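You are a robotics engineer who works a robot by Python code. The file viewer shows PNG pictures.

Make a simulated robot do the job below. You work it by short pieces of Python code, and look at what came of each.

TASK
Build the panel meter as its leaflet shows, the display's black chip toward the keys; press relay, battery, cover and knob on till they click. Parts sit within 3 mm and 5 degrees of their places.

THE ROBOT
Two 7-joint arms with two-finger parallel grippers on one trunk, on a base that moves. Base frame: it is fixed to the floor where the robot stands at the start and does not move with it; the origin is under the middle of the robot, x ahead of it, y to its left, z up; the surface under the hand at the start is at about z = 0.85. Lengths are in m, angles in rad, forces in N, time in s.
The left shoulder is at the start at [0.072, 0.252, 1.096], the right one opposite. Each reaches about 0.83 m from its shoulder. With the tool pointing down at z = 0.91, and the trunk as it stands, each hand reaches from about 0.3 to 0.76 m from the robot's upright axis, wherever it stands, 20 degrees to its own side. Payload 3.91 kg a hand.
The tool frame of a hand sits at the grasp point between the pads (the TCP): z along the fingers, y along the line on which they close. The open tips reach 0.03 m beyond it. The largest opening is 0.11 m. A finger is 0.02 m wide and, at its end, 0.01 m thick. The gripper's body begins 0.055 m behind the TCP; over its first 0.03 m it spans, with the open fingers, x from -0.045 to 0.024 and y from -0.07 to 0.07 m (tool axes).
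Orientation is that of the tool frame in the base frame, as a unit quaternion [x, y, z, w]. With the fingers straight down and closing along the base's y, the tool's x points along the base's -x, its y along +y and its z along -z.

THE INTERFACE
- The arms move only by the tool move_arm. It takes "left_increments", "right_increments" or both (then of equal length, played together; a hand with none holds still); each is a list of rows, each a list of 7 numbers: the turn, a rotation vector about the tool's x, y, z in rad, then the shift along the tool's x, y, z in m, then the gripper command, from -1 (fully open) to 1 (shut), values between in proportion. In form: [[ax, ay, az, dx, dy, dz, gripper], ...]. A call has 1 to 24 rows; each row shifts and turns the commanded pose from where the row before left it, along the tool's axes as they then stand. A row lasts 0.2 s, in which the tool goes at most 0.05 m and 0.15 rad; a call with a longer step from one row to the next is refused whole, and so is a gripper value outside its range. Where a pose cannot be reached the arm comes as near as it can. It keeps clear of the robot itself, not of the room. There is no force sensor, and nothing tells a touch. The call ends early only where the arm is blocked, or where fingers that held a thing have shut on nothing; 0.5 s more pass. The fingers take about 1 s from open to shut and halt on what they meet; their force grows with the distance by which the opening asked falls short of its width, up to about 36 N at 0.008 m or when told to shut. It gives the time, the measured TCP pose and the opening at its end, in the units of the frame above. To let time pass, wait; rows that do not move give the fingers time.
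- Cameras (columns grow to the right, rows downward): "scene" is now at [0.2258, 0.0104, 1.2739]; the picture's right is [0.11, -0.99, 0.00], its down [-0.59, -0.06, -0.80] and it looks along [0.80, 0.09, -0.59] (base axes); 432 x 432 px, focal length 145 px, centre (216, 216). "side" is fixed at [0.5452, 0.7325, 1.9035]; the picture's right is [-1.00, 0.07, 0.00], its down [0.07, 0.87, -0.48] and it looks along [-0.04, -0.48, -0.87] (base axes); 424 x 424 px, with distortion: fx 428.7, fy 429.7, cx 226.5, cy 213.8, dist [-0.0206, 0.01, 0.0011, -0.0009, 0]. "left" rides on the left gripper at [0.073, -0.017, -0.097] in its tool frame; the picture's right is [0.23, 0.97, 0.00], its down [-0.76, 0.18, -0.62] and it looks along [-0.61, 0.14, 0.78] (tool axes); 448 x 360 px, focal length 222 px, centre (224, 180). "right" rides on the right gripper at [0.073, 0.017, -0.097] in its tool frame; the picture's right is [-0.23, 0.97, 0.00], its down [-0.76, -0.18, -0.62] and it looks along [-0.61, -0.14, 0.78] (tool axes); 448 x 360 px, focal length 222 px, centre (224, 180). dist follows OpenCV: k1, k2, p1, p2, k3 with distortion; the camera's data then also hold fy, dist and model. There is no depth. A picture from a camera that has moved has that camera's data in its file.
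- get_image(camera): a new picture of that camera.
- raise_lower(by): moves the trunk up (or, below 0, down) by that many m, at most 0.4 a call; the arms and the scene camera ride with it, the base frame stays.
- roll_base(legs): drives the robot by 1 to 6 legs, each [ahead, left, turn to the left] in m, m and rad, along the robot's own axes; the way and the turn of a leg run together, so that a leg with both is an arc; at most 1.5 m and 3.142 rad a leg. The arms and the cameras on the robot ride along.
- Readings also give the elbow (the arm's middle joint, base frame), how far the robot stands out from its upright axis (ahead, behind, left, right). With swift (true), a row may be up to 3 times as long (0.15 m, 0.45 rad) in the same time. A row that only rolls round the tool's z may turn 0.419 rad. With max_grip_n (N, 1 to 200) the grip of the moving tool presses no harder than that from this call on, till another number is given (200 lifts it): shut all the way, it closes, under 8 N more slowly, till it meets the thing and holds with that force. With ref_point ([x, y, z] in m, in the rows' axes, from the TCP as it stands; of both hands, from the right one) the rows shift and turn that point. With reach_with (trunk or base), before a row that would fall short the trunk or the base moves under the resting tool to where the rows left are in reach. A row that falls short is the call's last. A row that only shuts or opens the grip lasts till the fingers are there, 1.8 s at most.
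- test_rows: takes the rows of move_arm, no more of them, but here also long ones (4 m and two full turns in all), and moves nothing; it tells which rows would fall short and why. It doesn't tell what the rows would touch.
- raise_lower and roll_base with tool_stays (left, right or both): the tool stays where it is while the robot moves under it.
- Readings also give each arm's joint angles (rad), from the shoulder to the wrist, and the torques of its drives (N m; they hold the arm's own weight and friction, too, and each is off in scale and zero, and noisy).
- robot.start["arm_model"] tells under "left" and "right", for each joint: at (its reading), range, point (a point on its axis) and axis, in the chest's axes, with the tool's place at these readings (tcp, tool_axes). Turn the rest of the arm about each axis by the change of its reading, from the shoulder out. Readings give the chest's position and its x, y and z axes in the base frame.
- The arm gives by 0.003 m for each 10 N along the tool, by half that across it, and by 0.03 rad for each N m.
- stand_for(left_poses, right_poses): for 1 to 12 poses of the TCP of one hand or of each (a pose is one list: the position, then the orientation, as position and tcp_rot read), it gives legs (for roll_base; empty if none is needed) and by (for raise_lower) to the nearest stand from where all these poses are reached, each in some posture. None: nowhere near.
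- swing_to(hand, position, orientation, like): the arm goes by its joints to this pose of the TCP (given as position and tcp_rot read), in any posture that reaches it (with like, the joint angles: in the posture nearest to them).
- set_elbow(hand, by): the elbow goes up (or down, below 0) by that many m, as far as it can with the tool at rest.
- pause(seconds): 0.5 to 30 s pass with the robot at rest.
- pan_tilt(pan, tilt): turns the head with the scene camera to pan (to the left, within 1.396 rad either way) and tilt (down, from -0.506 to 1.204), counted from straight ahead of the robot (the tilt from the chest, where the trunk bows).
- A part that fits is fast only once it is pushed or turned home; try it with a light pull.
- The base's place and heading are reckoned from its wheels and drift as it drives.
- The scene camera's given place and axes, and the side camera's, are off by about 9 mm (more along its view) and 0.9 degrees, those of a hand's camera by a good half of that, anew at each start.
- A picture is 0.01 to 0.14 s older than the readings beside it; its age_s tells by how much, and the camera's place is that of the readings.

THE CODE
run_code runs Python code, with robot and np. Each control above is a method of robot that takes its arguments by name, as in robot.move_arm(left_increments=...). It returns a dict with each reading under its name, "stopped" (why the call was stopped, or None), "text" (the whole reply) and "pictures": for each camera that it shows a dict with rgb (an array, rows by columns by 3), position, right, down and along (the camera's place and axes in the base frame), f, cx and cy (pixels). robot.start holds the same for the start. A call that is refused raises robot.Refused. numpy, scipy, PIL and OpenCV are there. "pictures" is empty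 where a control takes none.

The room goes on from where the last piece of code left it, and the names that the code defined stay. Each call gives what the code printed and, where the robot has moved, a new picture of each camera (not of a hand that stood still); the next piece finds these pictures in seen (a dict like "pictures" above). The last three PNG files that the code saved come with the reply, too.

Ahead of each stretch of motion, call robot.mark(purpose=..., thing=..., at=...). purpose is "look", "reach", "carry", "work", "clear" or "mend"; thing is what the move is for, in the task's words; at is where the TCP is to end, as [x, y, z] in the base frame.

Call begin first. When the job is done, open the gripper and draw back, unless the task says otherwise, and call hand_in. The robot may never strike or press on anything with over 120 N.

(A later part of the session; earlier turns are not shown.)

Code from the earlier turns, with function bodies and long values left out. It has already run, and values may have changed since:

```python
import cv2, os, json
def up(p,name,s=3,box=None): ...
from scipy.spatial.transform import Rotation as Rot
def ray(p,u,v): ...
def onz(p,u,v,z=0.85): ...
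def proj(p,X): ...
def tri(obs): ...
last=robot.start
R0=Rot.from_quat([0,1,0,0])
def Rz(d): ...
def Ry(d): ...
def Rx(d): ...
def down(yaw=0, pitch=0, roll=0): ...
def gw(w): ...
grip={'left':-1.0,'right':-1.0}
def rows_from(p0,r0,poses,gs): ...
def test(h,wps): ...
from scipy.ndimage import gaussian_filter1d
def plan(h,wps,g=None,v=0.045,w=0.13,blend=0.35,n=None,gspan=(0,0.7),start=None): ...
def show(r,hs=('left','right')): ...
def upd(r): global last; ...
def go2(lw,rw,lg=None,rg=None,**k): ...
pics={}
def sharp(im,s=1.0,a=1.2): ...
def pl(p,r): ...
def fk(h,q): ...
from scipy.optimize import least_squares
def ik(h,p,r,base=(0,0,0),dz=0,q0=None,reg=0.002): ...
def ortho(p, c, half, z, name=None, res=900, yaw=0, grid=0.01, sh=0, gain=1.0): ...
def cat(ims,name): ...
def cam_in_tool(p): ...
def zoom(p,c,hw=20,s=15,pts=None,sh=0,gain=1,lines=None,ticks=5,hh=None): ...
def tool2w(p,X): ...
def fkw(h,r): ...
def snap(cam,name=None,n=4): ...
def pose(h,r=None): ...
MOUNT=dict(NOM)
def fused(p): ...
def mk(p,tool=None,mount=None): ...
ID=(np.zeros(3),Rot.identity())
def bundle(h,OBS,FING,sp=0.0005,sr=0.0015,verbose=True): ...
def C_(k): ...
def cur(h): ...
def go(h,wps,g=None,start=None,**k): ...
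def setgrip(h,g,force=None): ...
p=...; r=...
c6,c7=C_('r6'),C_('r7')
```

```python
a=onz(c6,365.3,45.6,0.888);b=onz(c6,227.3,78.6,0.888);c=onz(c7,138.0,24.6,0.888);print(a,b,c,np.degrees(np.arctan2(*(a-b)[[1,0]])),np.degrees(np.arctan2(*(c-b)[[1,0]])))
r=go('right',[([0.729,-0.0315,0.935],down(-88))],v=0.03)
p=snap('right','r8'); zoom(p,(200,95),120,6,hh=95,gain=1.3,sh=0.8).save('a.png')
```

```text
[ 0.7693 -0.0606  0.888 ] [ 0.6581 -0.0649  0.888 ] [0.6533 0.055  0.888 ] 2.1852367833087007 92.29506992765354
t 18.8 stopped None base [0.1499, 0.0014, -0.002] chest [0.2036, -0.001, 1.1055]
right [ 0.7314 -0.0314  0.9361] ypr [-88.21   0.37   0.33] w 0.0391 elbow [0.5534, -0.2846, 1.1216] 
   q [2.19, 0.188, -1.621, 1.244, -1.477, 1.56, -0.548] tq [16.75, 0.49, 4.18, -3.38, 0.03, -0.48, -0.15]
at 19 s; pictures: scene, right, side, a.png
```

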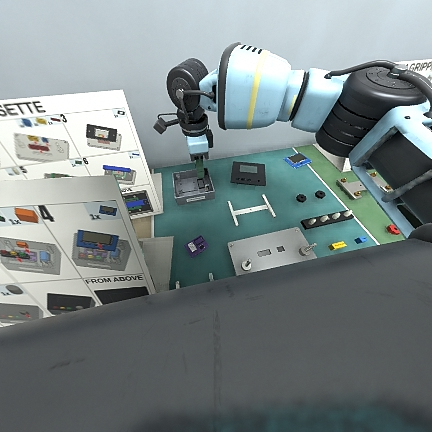

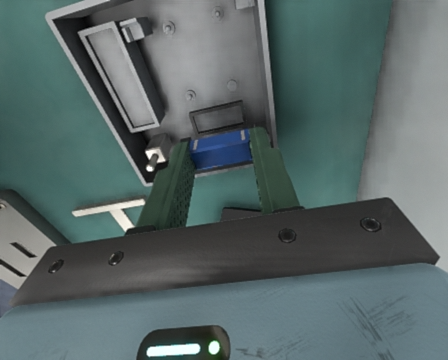

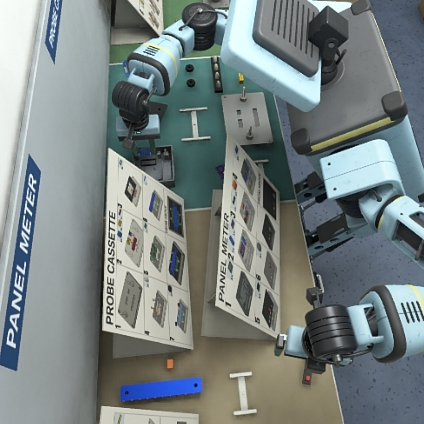

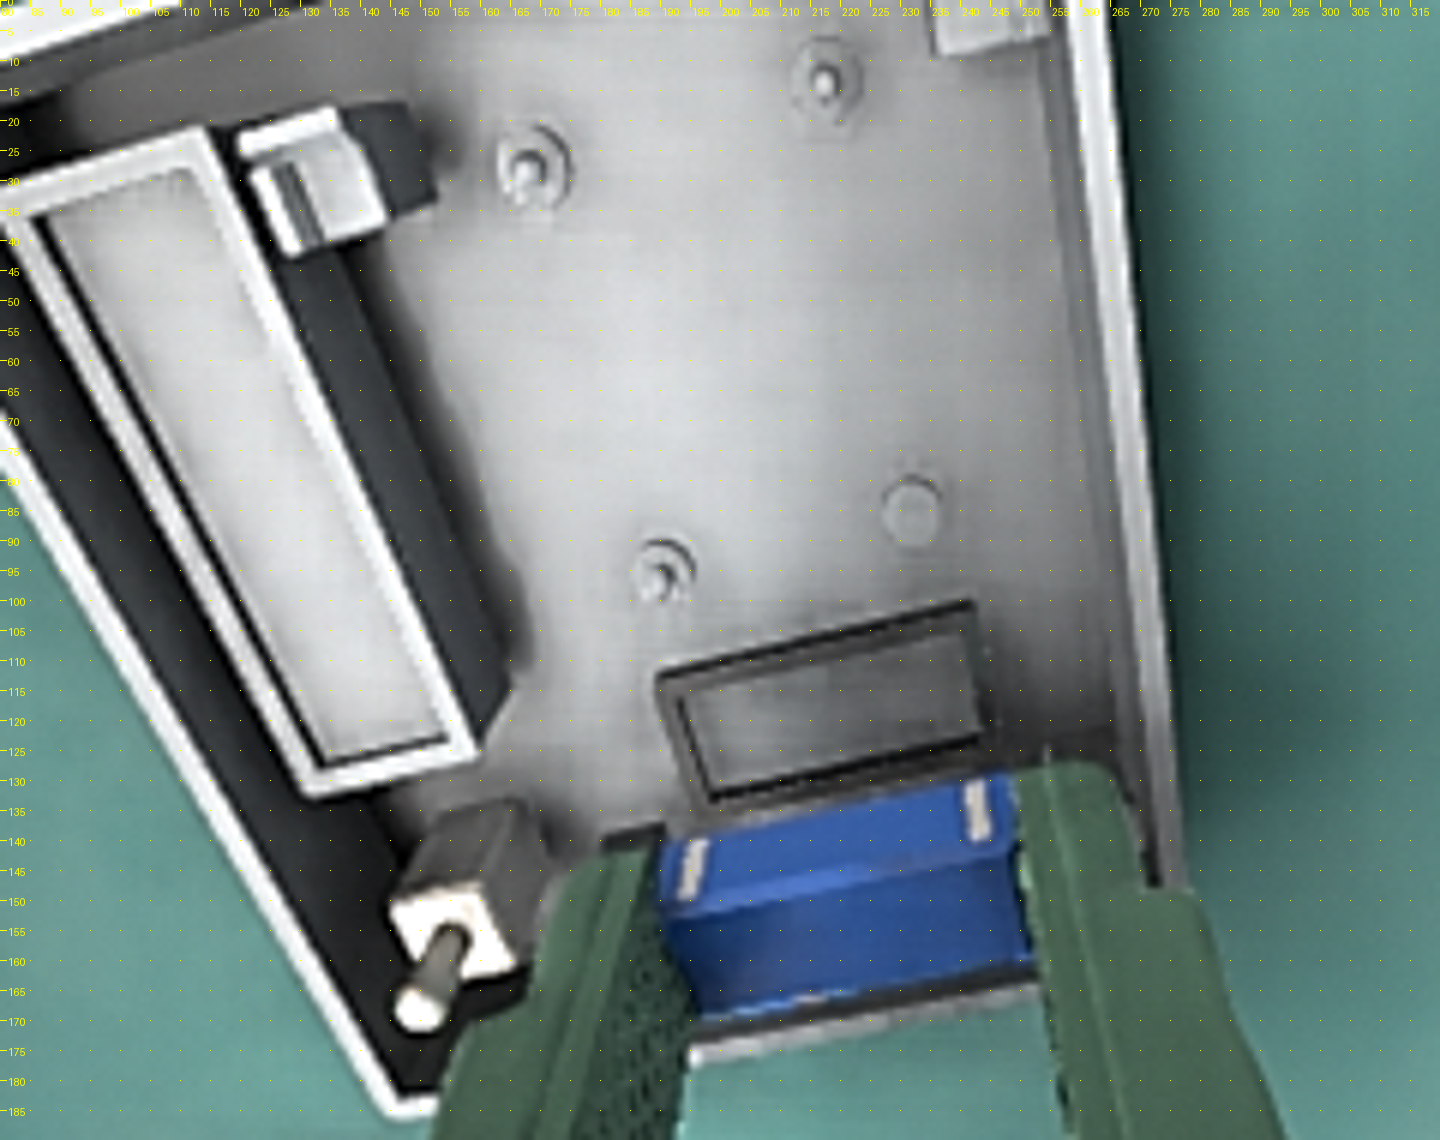

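```python
from scipy.ndimage import map_coordinates
def boxpts(x0,x1,y0,y1,z0,z1): return np.array([[x,y,z] for x in(x0,x1) for y in(y0,y1) for z in(z0,z1)])
def handmask(p,held=None,fingers=True):
    c=mk(p,ID); M=np.zeros((360,448),np.uint8); w=p['w']/2
    B=[]
    if fingers:
        for s in(-1,1): B+=[boxpts(-.0105,.0105,s*w,s*(w+.012),0.005,0.0305),boxpts(-.0115,.0115,s*w,s*(w+.019),-0.045,0.012)]
    B+=held or []
    for b in B: cv2.fillConvexPoly(M,cv2.convexHull(np.round(proj(c,b)-0.5).astype(np.int32)),1)
    if p['cam']=='right': poly=[(0,312),(48,245),(390,195),(448,262),(448,360),(0,360)]
    else: poly=[(0,208),(16,196),(392,247),(448,325),(448,360),(0,360)]
    cv2.fillPoly(M,[np.array(poly,np.int32)],1)
    return cv2.dilate(M,np.ones((5,5),np.uint8))
GRAY=(1/3,1/3,1/3)
def meas(cam,A,B,side,chan,mask=None,search=2.5,thr=4,trim=2.0):
    # A,B 3D ends; side: 3D direction toward the side where chan is higher
    a,b=proj(cam,[A,B]); L=np.linalg.norm(b-a)
    if L<2*trim+0.5 or L>3000: return None
    tg=(b-a)/L; n=np.array([-tg[1],tg[0]]); mid=(np.array(A)+B)/2
    if (proj(cam,mid+0.001*np.array(side))[0]-proj(cam,mid)[0])@n<0: n=-n
    ts=np.linspace(trim/L,1-trim/L,max(1,int((L-2*trim)/2)+1)) if L>2*trim+2 else np.array([0.5])
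    U=proj(cam,np.outer(1-ts,A)+np.outer(ts,B))
    H,W=cam['rgb'].shape[:2]
    ok=(U[:,0]>3)&(U[:,0]<W-3)&(U[:,1]>3)&(U[:,1]<H-3); ts,U=ts[ok],U[ok]
    if mask is not None and len(ts):
        ok=mask[U[:,1].astype(int),U[:,0].astype(int)]==0; ts,U=ts[ok],U[ok]
    if not len(ts): return None
    im=np.asarray(cam['rgb'],np.float32)@np.array(chan,np.float32)
    d=np.arange(-search-1.5,search+1.51,0.1)
    G=U[:,None,None,:]+d[None,:,None,None]*n+np.array([-1,0,1])[None,None,:,None]*tg-0.5
    pr=map_coordinates(im,[G[...,1],G[...,0]],order=1,mode='nearest').mean(2)
    g=gaussian_filter1d(pr,5,axis=1,order=1,mode='nearest')*10; g=g[:,15:-15]; dd=d[15:-15]
    i=g.argmax(1); st=g.max(1); ok=(i>0)&(i<len(dd)-1)&(st>thr)
    if not ok.any(): return None
    return ts[ok],(U+dd[i][:,None]*n)[ok],n
def efit(par,free,views,camf,edgef,prior={},searches=(4,2.5,1.5),masks={},thr=4,verbose=True):
    par=dict(par); par0=dict(par)
    for se in searches:
        MS={}
        for k in views:
            cam=camf(par,k); E=edgef(par,k,cam); MS[k]={}
            for n,e in E.items():
                m_=meas(cam,e[0],e[1],e[2],e[3],masks.get(k),se,thr,*(e[4:]))
                if m_ is not None: MS[k][n]=m_
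        def f(x,det=False):
            q=dict(par); q.update(zip(free,x)); res=[]
            for k in views:
                cam=camf(q,k); E=edgef(q,k,cam)
                for n,(ts,U,nn) in MS[k].items():
                    if n not in E: res.append(np.zeros(len(ts))); continue
                    e=(proj(cam,np.outer(1-ts,E[n][0])+np.outer(ts,E[n][1]))-U)@nn; res.append(e/0.4)
                    if det: print('%s:%s n%d %.2f;'%(k,n,len(ts),np.median(e)),end=' ')
            res.append([(q[n]-(s[0] if isinstance(s,tuple) else par0[n]))/(s[1] if isinstance(s,tuple) else s) for n,s in prior.items() if n in free])
            return np.concatenate(res)
        s=least_squares(f,[par[n] for n in free],loss='soft_l1',x_scale=1.0,diff_step=None); par.update(zip(free,map(float,s.x)))
    if verbose:
        if verbose>1: f(s.x,True); print()
        sd=np.sqrt(np.diag(np.linalg.pinv(s.jac.T@s.jac)))
        print(' '.join('%s=%.2f(%.2f)'%(n,v,e) for n,v,e in zip(free,s.x,sd)),'| n',len(s.fun),'medres px %.2f'%(np.median(abs(s.fun))*0.4))
    return par
def rect(E,name,cx,cy,lx,ly,z,sgn,chan=GRAY,zb=None,camL=None,out=1,only='FBRL',trim=2.0):
    # mm, part frame. sgn=+1: inside is higher in chan. zb: bottom z for silhouette of a face seen. out=+1 faces look outward
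    for s,(nx,ny) in dict(F=(-1,0),B=(1,0),R=(0,-1),L=(0,1)).items():
        if s not in only: continue
        c=np.array([cx+nx*lx/2,cy+ny*ly/2,z],float); t=np.array([abs(ny)*lx/2,abs(nx)*ly/2,0]); n=np.array([nx,ny,0.])
        if zb is not None and out*n@(camL-c)>0: c[2]=zb
        E[name+s]=(c-t,c+t,-sgn*n,chan,trim)
def frame(q,pre=''):
    return np.array([q[pre+'x'],q[pre+'y'],q[pre+'z']])/1000, Rot.from_euler('ZYX',[q[pre+'yaw'],q.get(pre+'pit',0),q.get(pre+'rol',0)],degrees=True).as_matrix()
def toW(E,T): return {n:(T[1]@e[0]/1000+T[0],T[1]@e[1]/1000+T[0],T[1]@e[2])+tuple(e[3:]) for n,e in E.items()}
def case_edges(q,k,cam,parts='rth'):
    T=frame(q); cl=T[1].T@(cam['position']-T[0])*1000; E={}
    if 'r' in parts:
        rect(E,'ro',0,0,q['LX'],q['LY'],q['H'],1,(1,0,0),trim=5); rect(E,'ri',0,0,q['LX']-2*q['wt'],q['LY']-2*q['wt'],q['H'],-1)
    if 't' in parts:
        rect(E,'to',q['tx'],q['ty'],q['tlx'],q['tly'],q['tz'],1)
    if 'h' in parts:
        rect(E,'ho',q['hx'],q['hy'],q['hlx']+2*q['hw'],q['hly']+2*q['hw'],q['hz'],-1,zb=q['fz'],camL=cl)
        rect(E,'hi',q['hx'],q['hy'],q['hlx'],q['hly'],q['hz'],1,zb=q['fz'],camL=cl,out=-1)
    return toW(E,T)
FU={}
def camv(q,k):
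    if k not in FU: FU[k]=fused(pics[k])
    t,r=FU[k]; d=np.array([q.get(k+'_'+a,0) for a in('x','y','z','a','b','c')])/1000
    h=pics[k]['cam']; e=np.array([q.get(h+'M_'+a,0) for a in('x','y','z','a','b','c')])/1000
    return mk(pics[k],(t+d[:3],Rot.from_rotvec(d[3:])*r),(MOUNT[h][0]+e[:3],MOUNT[h][1]*Rot.from_rotvec(e[3:])))
def vpar(views,sp=0.6,sr=1.5):
    pr={}
    for k in views:
        for a in 'xyz': pr[k+'_'+a]=(0,sp)
        for a in 'abc': pr[k+'_'+a]=(0,sr)
    return pr
def elines(cam,E,col=(255,0,0)): return [(proj(cam,[e[0],e[1]]),col) for e in E.values()]
BAT=[boxpts(-.011,.009,-.021,.021,.022,.0375)]
CASE=dict(x=711.3,y=-2.8,z=850,yaw=2.2,LX=117,LY=126,H=38,wt=3,tx=-40,ty=12,tlx=24,tly=74,tz=26,hx=17,hy=-30,hlx=41,hly=17,hw=2.5,hz=6,fz=3)
c8=C_('r8')
T=frame(CASE)
for o in ([(c6,221.2,15.3),(c7,183.1,119.4),(c8,80+307/6,803/6)],[(c7,183.8,25.4),(c8,80+202/6,124/6)],[(c6,243.1,47.4),(c8,80+420/6,1010/6)],[(c7,269,79.2),(c8,232,85)],[(c6,232.8,37.4),(c7,192.6,134.4),(c8,80+387/6,906/6)]):
    Xw,e=tri(o); print(T[1].T@(Xw-T[0])*1000,e)
zoom(c8,(160,95),130,6,hh=95,gain=1.3,lines=elines(c8,case_edges(CASE,'r8',c8))).save('a.png')
```

```text
[-51.1393 -16.3851  27.0442] [0.0003, 0.0004, 0.0004]
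[-26.7169  52.5984  25.9467] [0.0004, 0.0004]
[-38.9413 -38.2253  47.9451] [0.0004, 0.0004]
[33.5084 -4.8532  4.1245] [0.0005, 0.0005]
[-45.7721 -31.7405  30.6751] [0.001, 0.0007, 0.0006]
at 19 s; pictures: a.png
```

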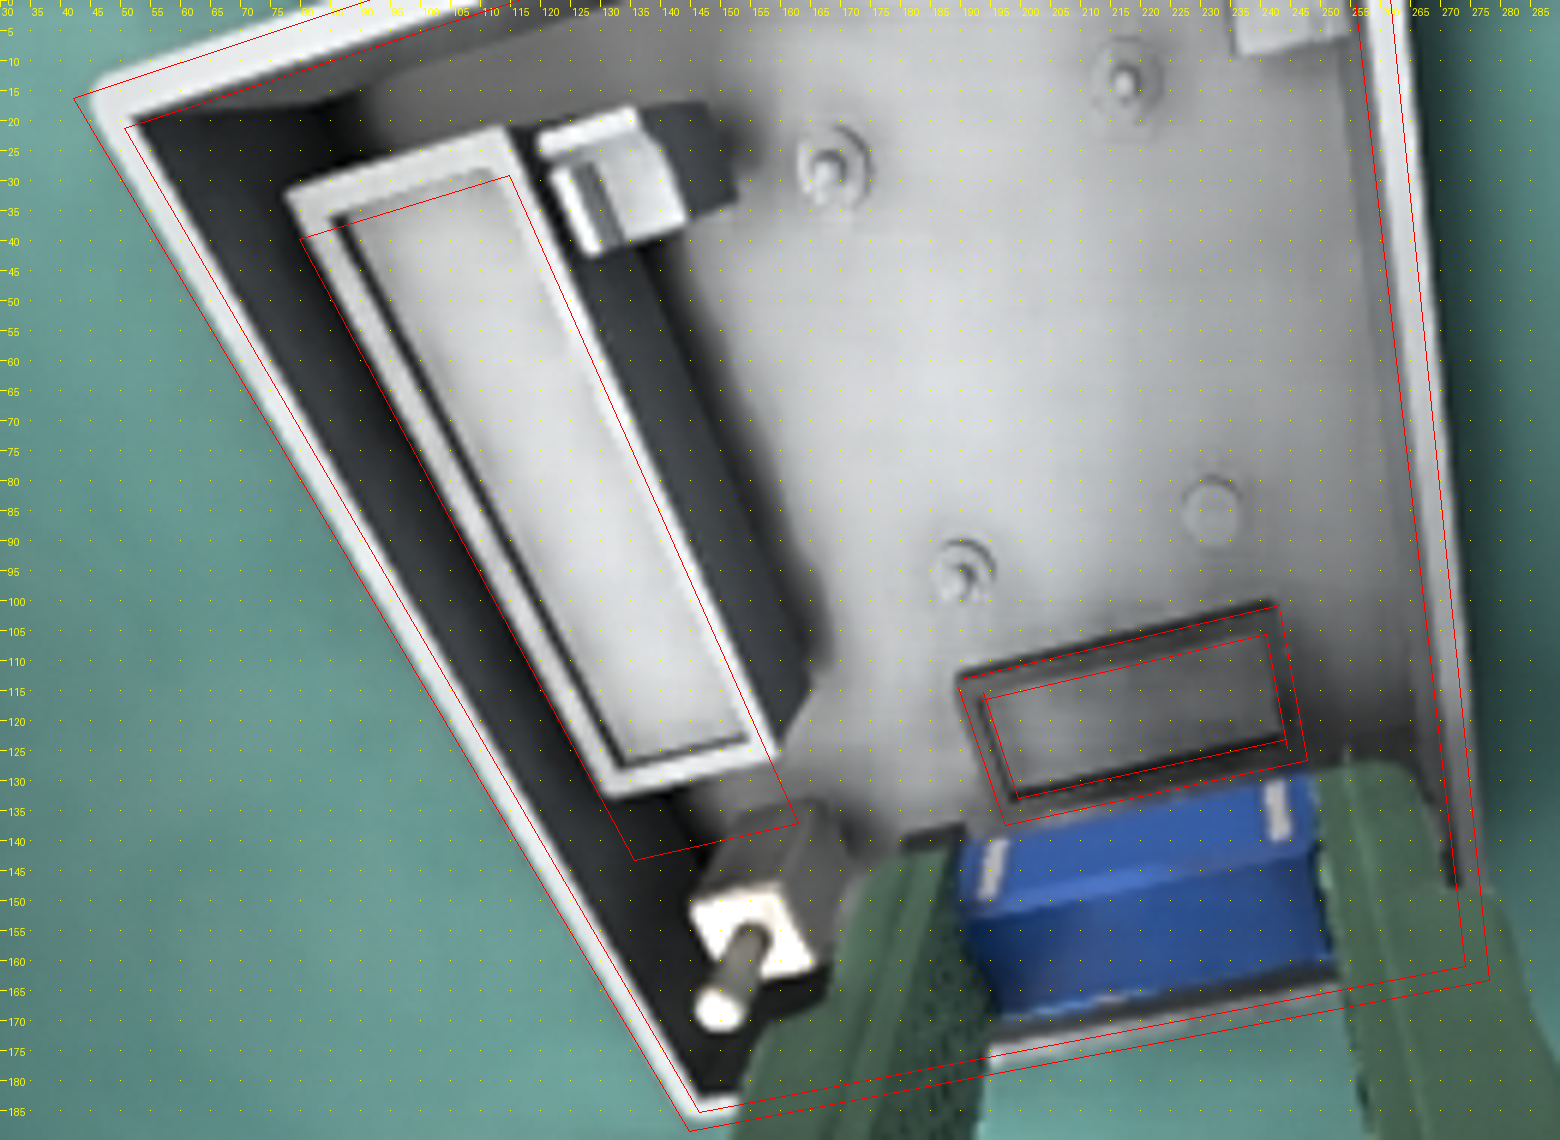

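```python
CASE.update(tx=-39,ty=18,tly=69,tz=26.5)
vs=['r6','r7','r8']; MASK={k:handmask(pics[k],BAT) for k in vs}
pr=vpar(vs,0.8); q=dict(CASE); q.update({n:0 for n in pr})
q=efit(q,['x','y','yaw']+list(pr),vs,camv,lambda q,k,c:case_edges(q,k,c,'rt'),pr,searches=(4,2.5),masks=MASK,verbose=False)
pr.update(fz=(3,0.5),hz=(6,2),hw=(2.5,0.5))
q=efit(q,[n for n in CASE if n!='z']+list(vpar(vs)),vs,camv,case_edges,pr,searches=(2.5,1.5),masks=MASK,verbose=2)
CASE={n:q[n] for n in CASE}; QC=q
c=camv(q,'r8'); print(c['tcp'][0],(c['tcp'][1]*R0.inv()).as_euler('ZYX',degrees=True))
cat([zoom(c,(222,130),45,10,hh=45,gain=1.3,lines=elines(c,case_edges(q,'r8',c))),zoom(pics['r6'],(303,25),35,10,hh=25,gain=1.3,lines=elines(camv(q,'r6'),case_edges(q,'r6',camv(q,'r6'))))],'a.png')
# battery in the tool frame
ct=mk(pics['r8'],ID)
for n,u,v,z in [('bot a',191,140.7,.037),('bot b',248,128.8,.037),('top far a',196,169.8,.0235),('top far b',252,160.2,.0235),('top near',220,147.8,.023),('side top',220,145,.0245)]: print(n,onz(ct,u,v,z)*1000)
```

```text
r6:roF n54 -0.00; r6:roB n35 -0.10; r6:roR n70 0.00; r6:riF n51 0.10; r6:riB n33 -0.10; r6:riR n69 -0.00; r6:toF n7 0.09; r6:toB n2 -0.15; r6:toR n15 0.01; r6:hoF n14 -0.16; r6:hoB n8 -0.06; r6:hoR n27 0.02; r6:hiF n10 -0.14; r6:hiB n6 -0.04; r6:hiR n23 -0.00; r6:hiL n4 -0.10; r7:roF n56 0.10; r7:roB n74 0.01; r7:roR n4 -0.05; r7:roL n31 0.00; r7:riF n56 0.09; r7:riB n73 0.01; r7:riR n5 -0.05; r7:riL n40 -0.10; r7:toF n44 -0.00; r7:toB n44 0.00; r7:toR n11 -0.02; r7:toL n15 0.00; r7:hoF n8 0.10; r7:hoB n9 0.14; r7:hoR n12 0.02; r7:hoL n22 0.01; r7:hiF n6 0.08; r7:hiB n7 0.09; r7:hiR n19 0.07; r7:hiL n20 0.01; r8:roF n92 0.10; r8:roB n66 -0.01; r8:roR n26 -0.01; r8:roL n18 -0.20; r8:riF n88 0.09; r8:riB n64 0.00; r8:riL n29 -0.09; r8:toF n56 0.00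; r8:toB n56 -0.00; r8:toR n13 -0.00; r8:toL n18 -0.01; r8:hoF n9 -0.08; r8:hoB n6 0.24; r8:hoL n26 0.06; r8:hiF n8 -0.24; r8:hiB n8 0.11; r8:hiR n21 0.01; r8:hiL n22 -0.02; 
x=711.63(0.53) y=-2.87(0.54) yaw=2.07(0.06) LX=119.05(0.39) LY=127.20(0.41) H=35.94(0.47) wt=3.32(0.02) tx=-39.37(0.14) ty=18.11(0.07) tlx=24.73(0.09) tly=68.87(0.23) tz=25.84(0.51) hx=16.12(0.07) hy=-29.26(0.10) hlx=41.07(0.17) hly=16.87(0.12) hw=2.66(0.09) hz=7.58(0.57) fz=2.93(0.49) r6_x=-0.37(0.56) r6_y=0.14(0.55) r6_z=0.03(0.53) r6_a=-0.55(1.54) r6_b=-0.02(1.37) r6_c=0.45(1.09) r7_x=0.51(0.54) r7_y=0.33(0.55) r7_z=-0.23(0.48) r7_a=-0.57(1.15) r7_b=0.06(1.35) r7_c=0.47(1.06) r8_x=-0.09(0.54) r8_y=-0.53(0.54) r8_z=0.16(0.42) r8_a=-0.31(1.07) r8_b=-0.77(1.49) r8_c=-0.82(1.10) | n 1631 medres px 0.09
[ 0.7317 -0.0316  0.9361] [-88.2532   0.3292   0.3587]
bot a [  6.5474 -20.3546  37.    ]
bot b [ 6.6793 19.8391 37.    ]
top far a [ -9.1569 -20.1444  23.5   ]
top far b [-9.7763 18.8548 23.5   ]
top near [ 4.4585  0.2342 23.    ]
side top [ 5.6208  0.4834 24.5   ]
at 19 s; pictures: a.png
```

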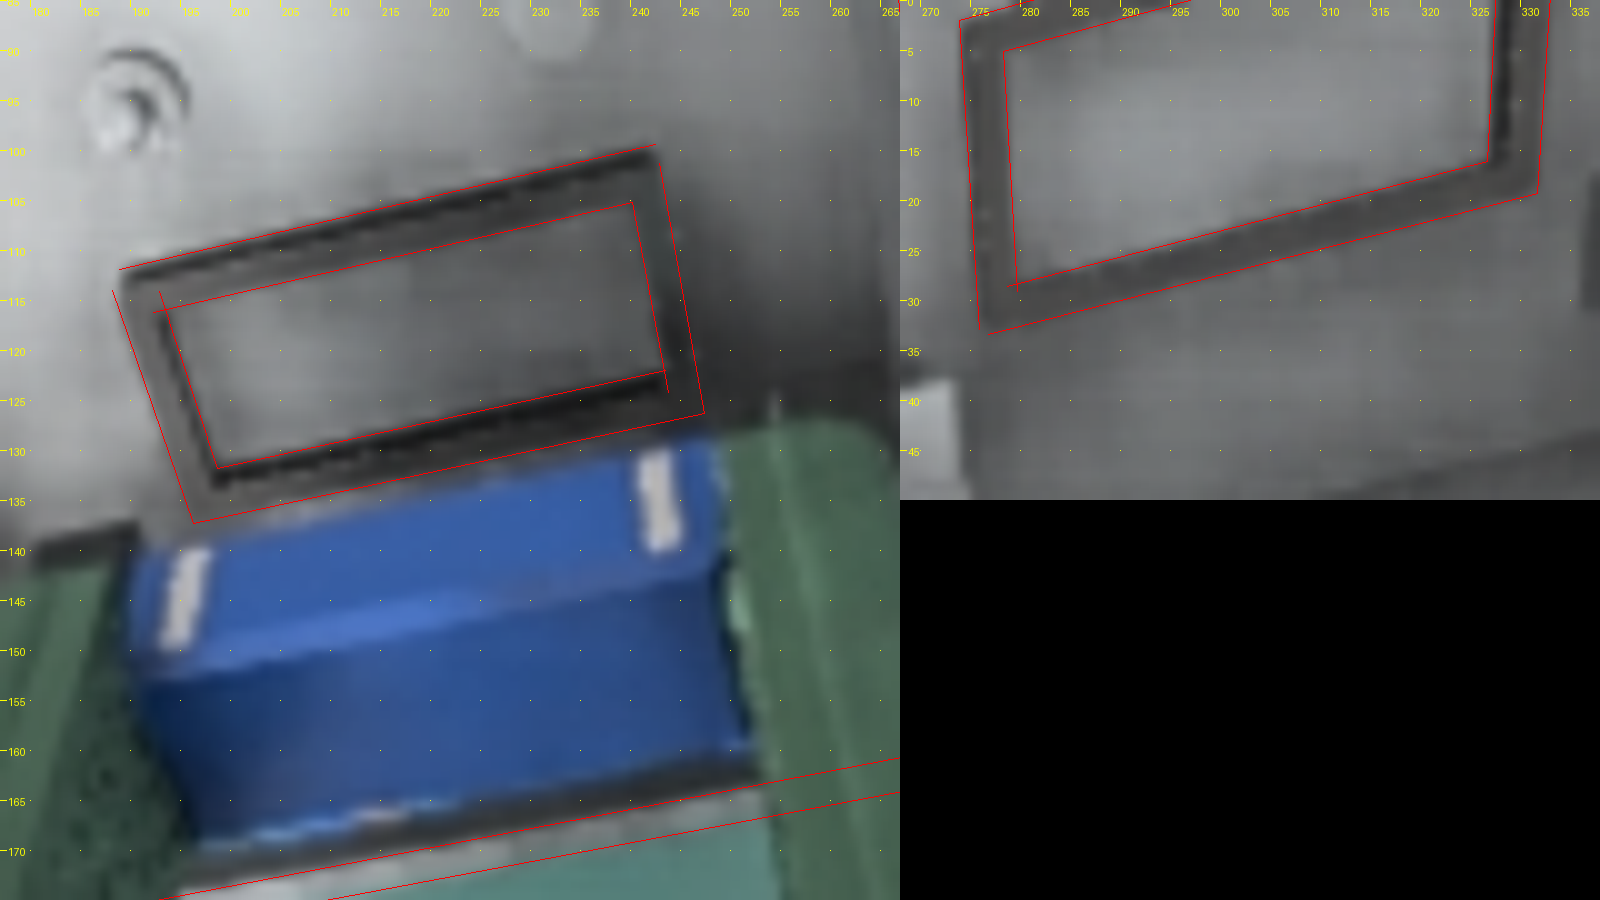

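```python
from scipy.spatial import ConvexHull
def hull_edges(pts,cam,T,chan,name='s',trim=1.5):
    W=pts@T[1].T/1000+T[0]; uv=proj(cam,W); h=ConvexHull(uv).vertices; E={}; c=W.mean(0)
    for i,j in zip(h,np.roll(h,-1)):
        i,j=min(i,j),max(i,j); d=c-(W[i]+W[j])/2
        E['%s%d_%d'%(name,i,j)]=(W[i],W[j],d/np.linalg.norm(d),chan,trim)
    return E
def batpts(q):
    l,w,h,c=q['l']/2,q['w']/2,q['h'],q['c']
    return np.r_[boxpts(-l,l,-w,w,0,h-c),boxpts(-l+c,l-c,-w+c,w-c,h-c-1,h)]
def bat_edges(q,k,cam): return hull_edges(batpts(q),cam,frame(q),(0,-1,1))
vs=['r1','r2','r3']; pr=vpar(vs,0.5); q=dict(x=361.3,y=-333.9,z=850,yaw=6,l=40,w=16,h=14.5,c=1.2); q.update({n:0 for n in pr}); pr['c']=(1.2,0.2)
q=efit(q,['x','y','yaw','l','w','h']+list(pr),vs,camv,bat_edges,pr,searches=(3,2,1.5),masks={k:handmask(pics[k]) for k in vs},thr=2,verbose=2)
cat([zoom(pics[k],proj(camv(q,k),frame(q)[0])[0]+[0,4],38,7,hh=30,lines=elines(camv(q,k),bat_edges(q,k,camv(q,k)))) for k in vs],'a.png')
print(camv(q,'r3')['tcp'][0],fused(pics['r4'])[0])
BQ=q
```

```text
r1:s2_6 n17 -0.08; r1:s6_7 n1 -0.57; r1:s5_7 n6 -0.37; r1:s1_5 n18 -0.17; r1:s0_2 n6 -0.46; r2:s1_3 n8 0.14; r2:s2_3 n2 0.41; r2:s2_6 n22 -0.01; r2:s4_6 n8 0.14; r2:s4_5 n3 0.30; r2:s1_5 n22 0.09; r3:s1_3 n9 -0.27; r3:s2_3 n4 0.62; r3:s2_6 n27 -0.03; r3:s4_6 n9 0.11; r3:s4_5 n4 -0.14; r3:s1_5 n28 -0.01; 
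x=361.49(0.39) y=-333.83(0.47) yaw=6.21(0.20) l=39.39(0.22) w=15.57(0.23) h=15.35(0.47) r1_x=-0.29(0.49) r1_y=0.56(0.50) r1_z=1.90(1.62) r1_a=0.86(1.79) r1_b=0.48(1.56) r1_c=-0.23(1.51) r2_x=-0.08(0.39) r2_y=-0.29(0.42) r2_z=-0.60(0.77) r2_a=-0.24(1.51) r2_b=-0.01(1.48) r2_c=-0.24(1.49) r3_x=0.44(0.41) r3_y=-0.13(0.40) r3_z=-0.71(0.68) r3_a=-0.14(1.51) r3_b=0.06(1.48) r3_c=0.44(1.55) c=1.20(0.20) | n 213 medres px 0.19
[ 0.3622 -0.3337  0.8862] [ 0.3614 -0.3329  0.8869]
at 19 s; pictures: a.png
```

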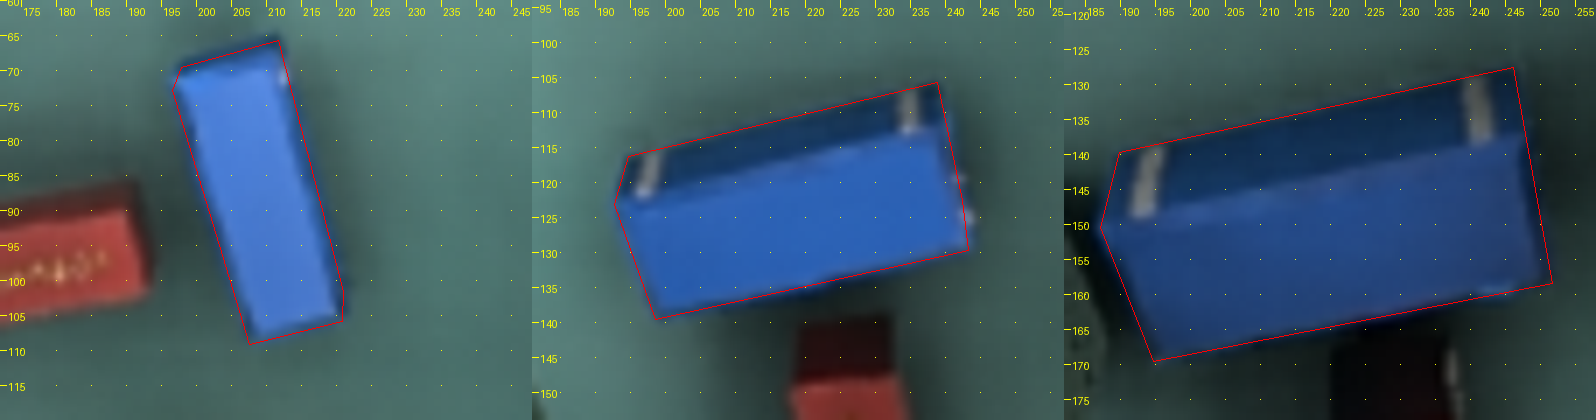

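```python
def onplane(p,u,v,ax,val):
    o,d=ray(p,u,v); return o+d*(val-o[ax])/d[ax]
for u,v in [(249,129.5),(260,127),(266,131),(271,148),(279,149),(285,167),(299,205)]: print(onplane(ct,u,v,0,0.0097)*1000-[0,19.55,0])
def incase(Xw,q=None):
    T=frame(q or CASE); return T[1].T@(np.array(Xw)-T[0])*1000
def caseW(L,q=None):
    T=frame(q or CASE); return np.array(L,float)@T[1].T/1000+T[0]
c6,c7,c8=[camv(QC,k) for k in('r6','r7','r8')]
for n,o in {'shaft':[(c6,243.1,47.4),(c8,80+420/6,1010/6)],'stand':[(c7,269,79.2),(c8,232,85)],'BR guide':[(c6,347.9,34.9),(c7,288.9,133.4)],'BR ledge':[(c6,346.9,19.1),(c7,287.9,120.5)],'FL ledge':[(c7,126+644/8,312/8),(c8,80+390/6,220/6)],'FL guide':[(c7,126+535/8,353/8),(c8,80+286/6,259/6)]}.items():
    Xw,e=tri(o); print(n,incase(Xw),e)
cat([ortho(c,(CASE['x']/1000,CASE['y']/1000),0.07,0.85+z,res=760,yaw=CASE['yaw'],gain=1.3,sh=0.8) for c,z in((c6,0.029),(c7,0.029))],'a.png')
```

```text
[ 9.7     0.8121 29.5658]
[ 9.7     7.8753 29.9013]
[ 9.7    10.6839 22.9942]
[ 9.7    10.474   2.7887]
[ 9.7    14.2632  0.3327]
[  9.7     13.9881 -15.994 ]
[  9.7     14.0373 -41.0444]
shaft [-39.3821 -38.3552  48.1771] [0.0001, 0.0001]
stand [33.2967 -4.1057  6.7565] [0.0, 0.0]
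BR guide [ 44.4927 -50.7833  29.7781] [0.0, 0.0]
BR ledge [ 45.5235 -40.8566  22.5631] [0.0, 0.0]
FL ledge [-12.6864  40.7161  25.4817] [0.0002, 0.0002]
FL guide [-23.2933  40.1215  29.3046] [0.0002, 0.0002]
at 19 s; pictures: a.png
```

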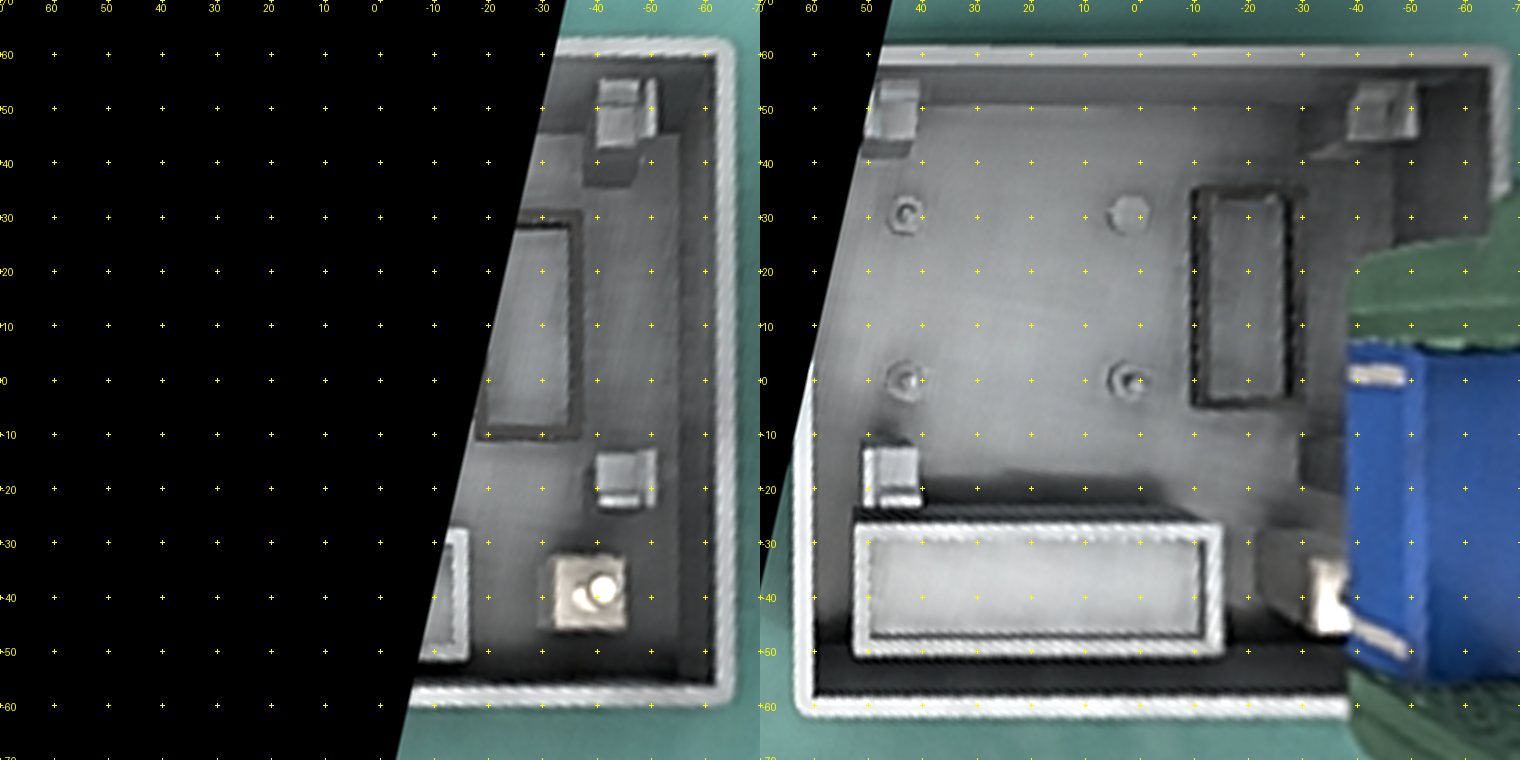

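```python
cnt=[100]
def ypr(r): return (r*R0.inv()).as_euler('ZYX',degrees=True)
def track(h,held=None,parts='rth',searches=(4,2.5,1.5),verbose=False,k=None,edgef=None,extra=None):
    global CASE
    if k is None:
        cnt[0]+=1; k=h[0]+str(cnt[0]); snap(h,k)
    pr=vpar([k],0.7,1.5); q=dict(CASE); q.update({n:0 for n in pr})
    ef=edgef or (lambda q,k,c:case_edges(q,k,c,parts))
    MASK[k]=handmask(pics[k],held)
    if extra is not None: MASK[k]|=extra(camv(q,k))
    q=efit(q,['x','y','yaw',k+'_z',k+'_a',k+'_b'],[k],camv,ef,pr,searches=searches,masks=MASK,verbose=verbose or True)
    CASE.update({n:q[n] for n in('x','y','yaw')}); c=camv(q,k); c['k']=k; CAMS[k]=(c,dict(CASE))
    print(k,'tool in case',incase(c['tcp'][0]).round(2),'ypr',(ypr(c['tcp'][1])-[CASE['yaw'],0,0]).round(2))
    return c
CAMS={}
def cpose(L,yaw,pitch=0,roll=0): return (caseW(L),down(CASE['yaw']+yaw,pitch,roll))
c=track('right',BAT,k='r8')
TB=np.array([16.3,-28.15])
r=go('right',[cpose([*TB,66],-90)],start=c['tcp'],v=0.012)
c=track('right',BAT)
```

```text
x=711.70(0.09) y=-2.34(0.08) yaw=2.13(0.04) r8_z=0.15(0.08) r8_a=-0.08(1.04) r8_b=-0.79(1.30) | n 629 medres px 0.10
r8 tool in case [ 19.04 -29.42  86.06] ypr [-90.34   0.34   0.36]
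t 19.7 stopped None base [0.1498, 0.0014, -0.002] chest [0.2037, -0.0012, 1.1055]
right [ 0.7268 -0.0308  0.916 ] ypr [-87.78  -0.    -0.29] w 0.0391 elbow [0.5527, -0.2857, 1.1142] 
   q [2.161, 0.187, -1.637, 1.255, -1.491, 1.541, -0.545] tq [17.52, 0.2, 4.77, -2.74, 0.14, -0.32, -0.12]
x=711.13(0.05) y=-3.08(0.06) yaw=2.08(0.04) r101_z=0.07(0.06) r101_a=0.25(0.93) r101_b=-0.16(1.07) | n 654 medres px 0.10
r101 tool in case [ 14.88 -28.08  65.76] ypr [-89.85  -0.01  -0.27]
at 20 s; pictures: scene, right, side
```

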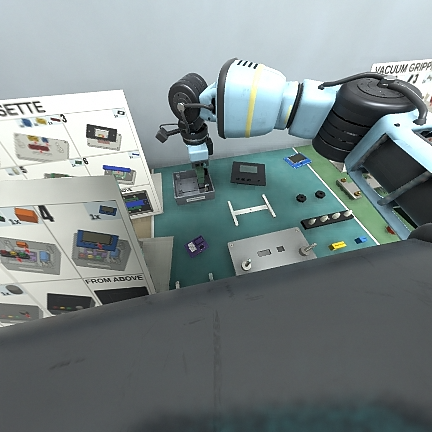

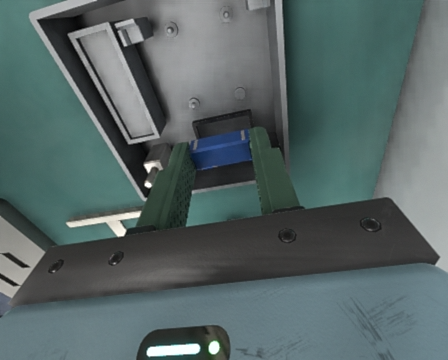

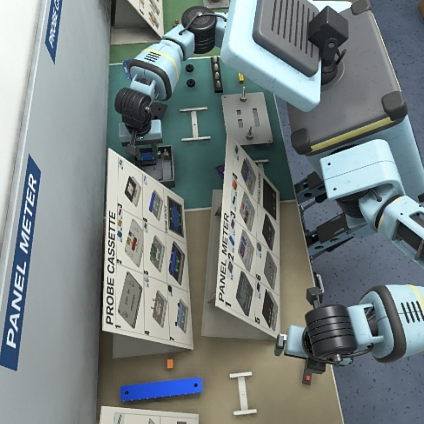

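```python
def rel(h,ds,g=None,force=None,rot=None,caseframe=True):
    # ds: list of successive shifts in mm (case axes)
    _,r0=pose(h); rows=[]
    for i,d in enumerate(ds):
        d=np.array(d,float)/1000
        if caseframe: d=Rz(CASE['yaw']).apply(d)
        a=np.zeros(3)
        if rot is not None and i==0: a=r0.inv().apply(np.radians(rot))
        rows.append([*map(float,a),*map(float,r0.inv().apply(d)),float(grip[h] if g is None else g)]); r0=r0*Rot.from_rotvec(a)
    a={h+'_increments':rows}
    if force: a['max_grip_n']=force
    r=upd(robot.move_arm(**a))
    if g is not None: grip[h]=g
    show(r,(h,)); return r
rel('right',[[1.0,0,-6],[0,0,-7],[0,0,-5]])
c=track('right',BAT)
zoom(c,(222,145),55,10,hh=40,gain=1.5,lines=elines(c,case_edges(CASE,'',c,'h'))).save('a.png')
```

```text
t 20.6 stopped None base [0.1498, 0.0014, -0.002] chest [0.2037, -0.0011, 1.1055]
right [ 0.7272 -0.0306  0.8981] ypr [-87.78  -0.11  -0.3 ] w 0.0391 elbow [0.5541, -0.2839, 1.1031] 
   q [2.133, 0.185, -1.651, 1.255, -1.511, 1.515, -0.543] tq [17.61, 0.89, 4.38, -2.32, 0.06, -0.46, -0.06]
x=711.21(0.03) y=-2.72(0.04) yaw=2.06(0.03) r102_z=-0.39(0.05) r102_a=-0.32(0.79) r102_b=0.01(0.95) | n 679 medres px 0.10
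r102 tool in case [ 15.05 -28.1   47.19] ypr [-89.83  -0.12  -0.32]
at 21 s; pictures: scene, right, side, a.png
```

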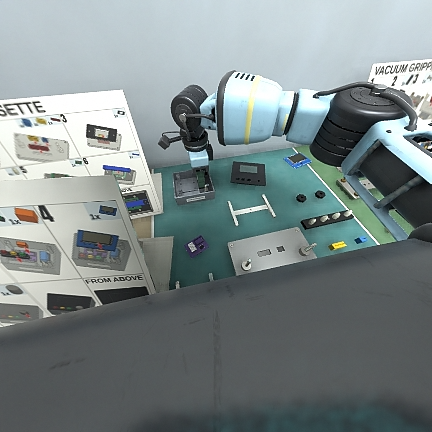

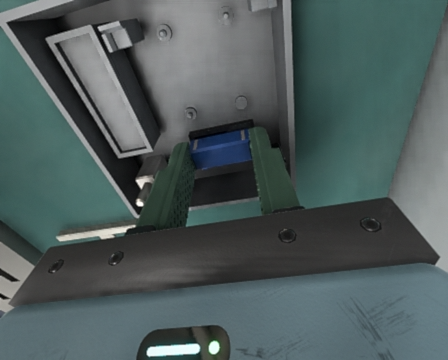

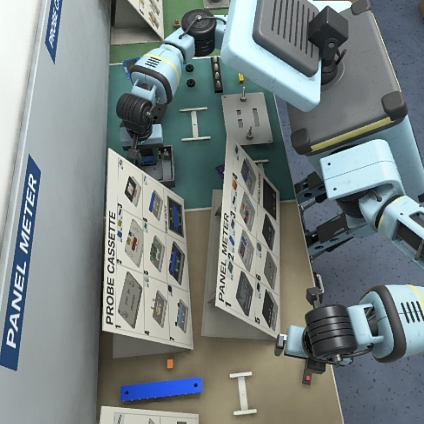

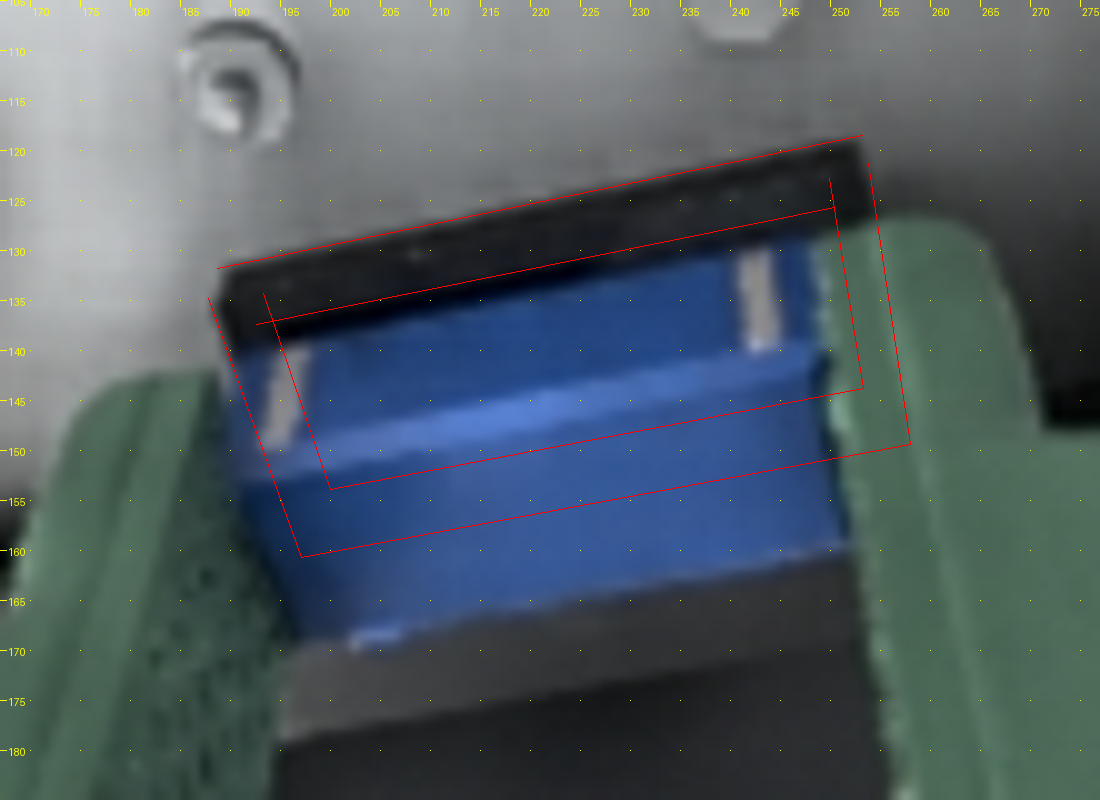

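```python
rel('right',[[1.3,0,-1.5]])
c=track('right',BAT)
zoom(c,(222,145),55,10,hh=40,gain=1.5,lines=elines(c,case_edges(CASE,'',c,'h'))).save('a.png')
```

```text
t 21.1 stopped None base [0.1498, 0.0014, -0.002] chest [0.2037, -0.001, 1.1055]
right [ 0.7279 -0.03    0.8968] ypr [-87.87   0.03  -0.31] w 0.0391 elbow [0.5521, -0.28, 1.1046] 
   q [2.131, 0.182, -1.651, 1.246, -1.511, 1.513, -0.546] tq [17.1, 0.43, 4.54, -2.9, 0.09, -0.47, -0.08]
x=711.12(0.03) y=-2.75(0.04) yaw=2.03(0.04) r103_z=-0.30(0.05) r103_a=-1.12(0.85) r103_b=-0.67(0.98) | n 680 medres px 0.10
r103 tool in case [ 16.21 -27.11  46.25] ypr [-89.85  -0.04  -0.29]
at 21 s; pictures: scene, side, a.png
```

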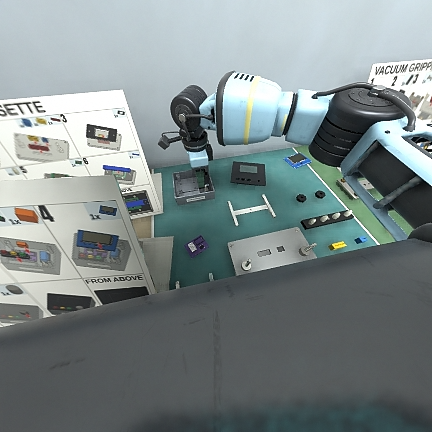

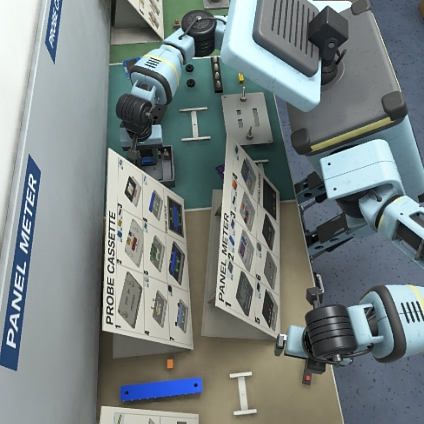

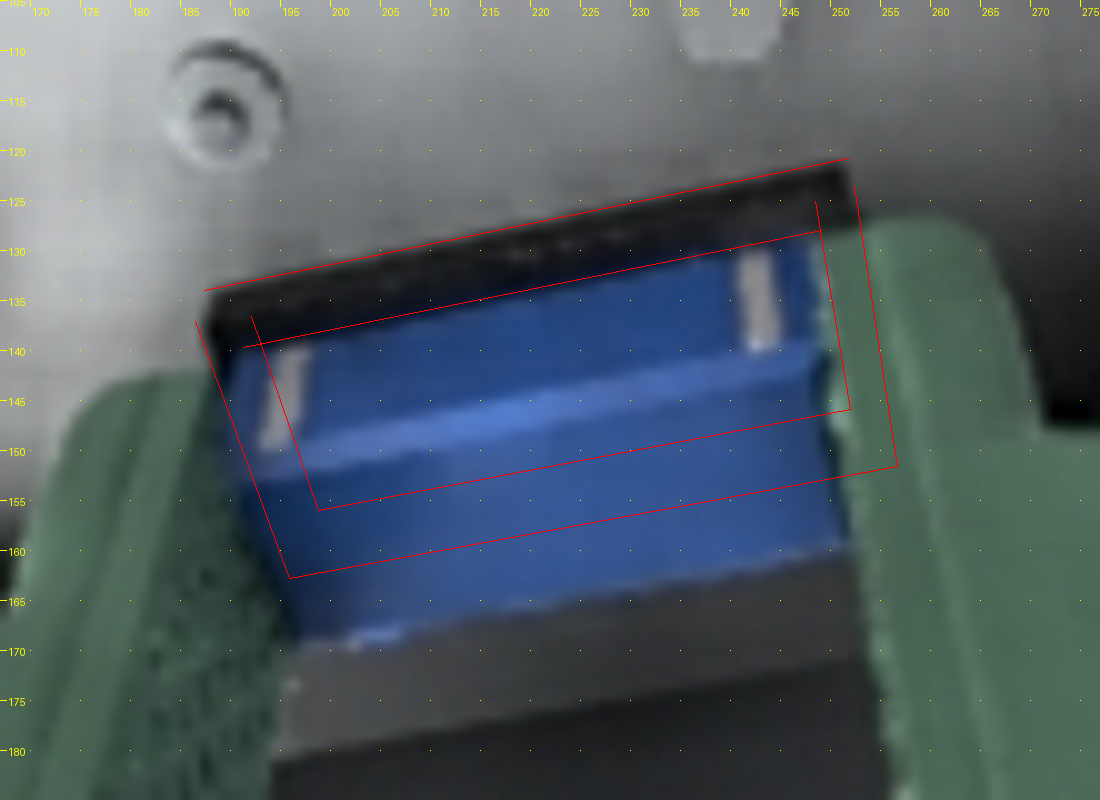

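```python
rel('right',[[0.2,-1.1,-0.7]])
c=track('right',BAT)
```

```text
t 21.6 stopped None base [0.1499, 0.0014, -0.002] chest [0.2035, -0.001, 1.1055]
right [ 0.7282 -0.0314  0.8959] ypr [-87.68   0.09  -0.25] w 0.0391 elbow [0.553, -0.2869, 1.1027] 
   q [2.129, 0.185, -1.651, 1.25, -1.513, 1.511, -0.55] tq [16.42, 1.2, 3.94, -3.45, -0.05, -0.26, -0.13]
x=711.07(0.03) y=-3.29(0.05) yaw=2.10(0.04) r104_z=-0.04(0.05) r104_a=-1.60(0.88) r104_b=-0.66(0.96) | n 673 medres px 0.10
r104 tool in case [ 16.43 -28.59  45.73] ypr [-89.81  -0.02  -0.22]
at 22 s; pictures: scene, side
```

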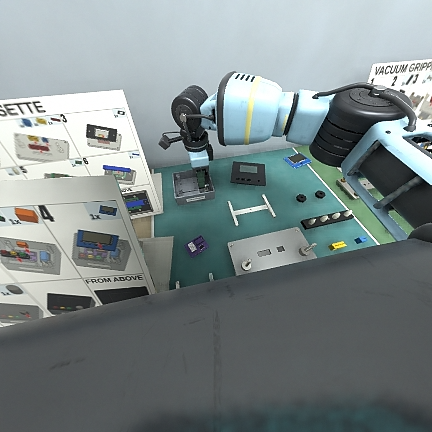

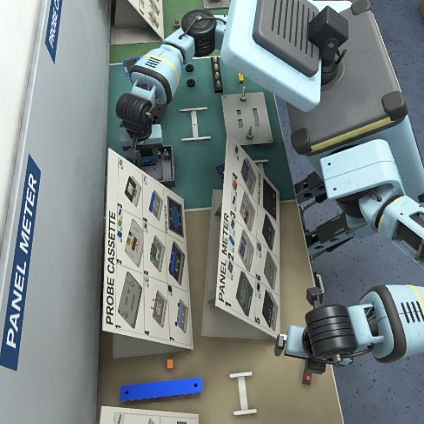

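```python
rel('right',[[0,0.2,-2],[0,0,-2],[0,0,-2.5]])
c=track('right',BAT)
zoom(c,(222,145),55,10,hh=40,gain=1.8).save('a.png')
def force(h,r,r0):
    # rough tip force from the change of drive torques
    p,R,pts,axs=fk(h,r[h+'_joint angles']); C=np.array(r['chest axes']).T
    J=np.array([np.cross(axs[i],p+R[:,2]*0.03-pts[i]) for i in range(7)])
    dt=np.array(r[h+'_joint torques'])-np.array(r0[h+'_joint torques']); w=np.array([1,1,1.5,1.5,4,4,4.])
    return -C@np.linalg.lstsq(J*w[:,None],dt*w,rcond=None)[0]
print(force('right',last,pics['r102']['rd']))
```

```text
t 22.5 stopped None base [0.1498, 0.0014, -0.002] chest [0.2032, -0.0007, 1.1053]
right [ 0.7284 -0.0304  0.8909] ypr [-87.81  -0.06  -0.11] w 0.0391 elbow [0.553, -0.2826, 1.0992] 
   q [2.122, 0.183, -1.656, 1.248, -1.52, 1.504, -0.548] tq [14.89, 1.99, 2.77, -3.58, -0.32, -0.38, -0.18]
x=711.40(0.03) y=-3.18(0.04) yaw=2.10(0.04) r105_z=0.45(0.05) r105_a=-0.78(0.78) r105_b=-0.08(0.89) | n 652 medres px 0.10
r105 tool in case [ 16.36 -27.52  41.3 ] ypr [-89.86  -0.07  -0.11]
[-1.7509  1.3314  5.2833]
at 23 s; pictures: scene, right, side, a.png
```

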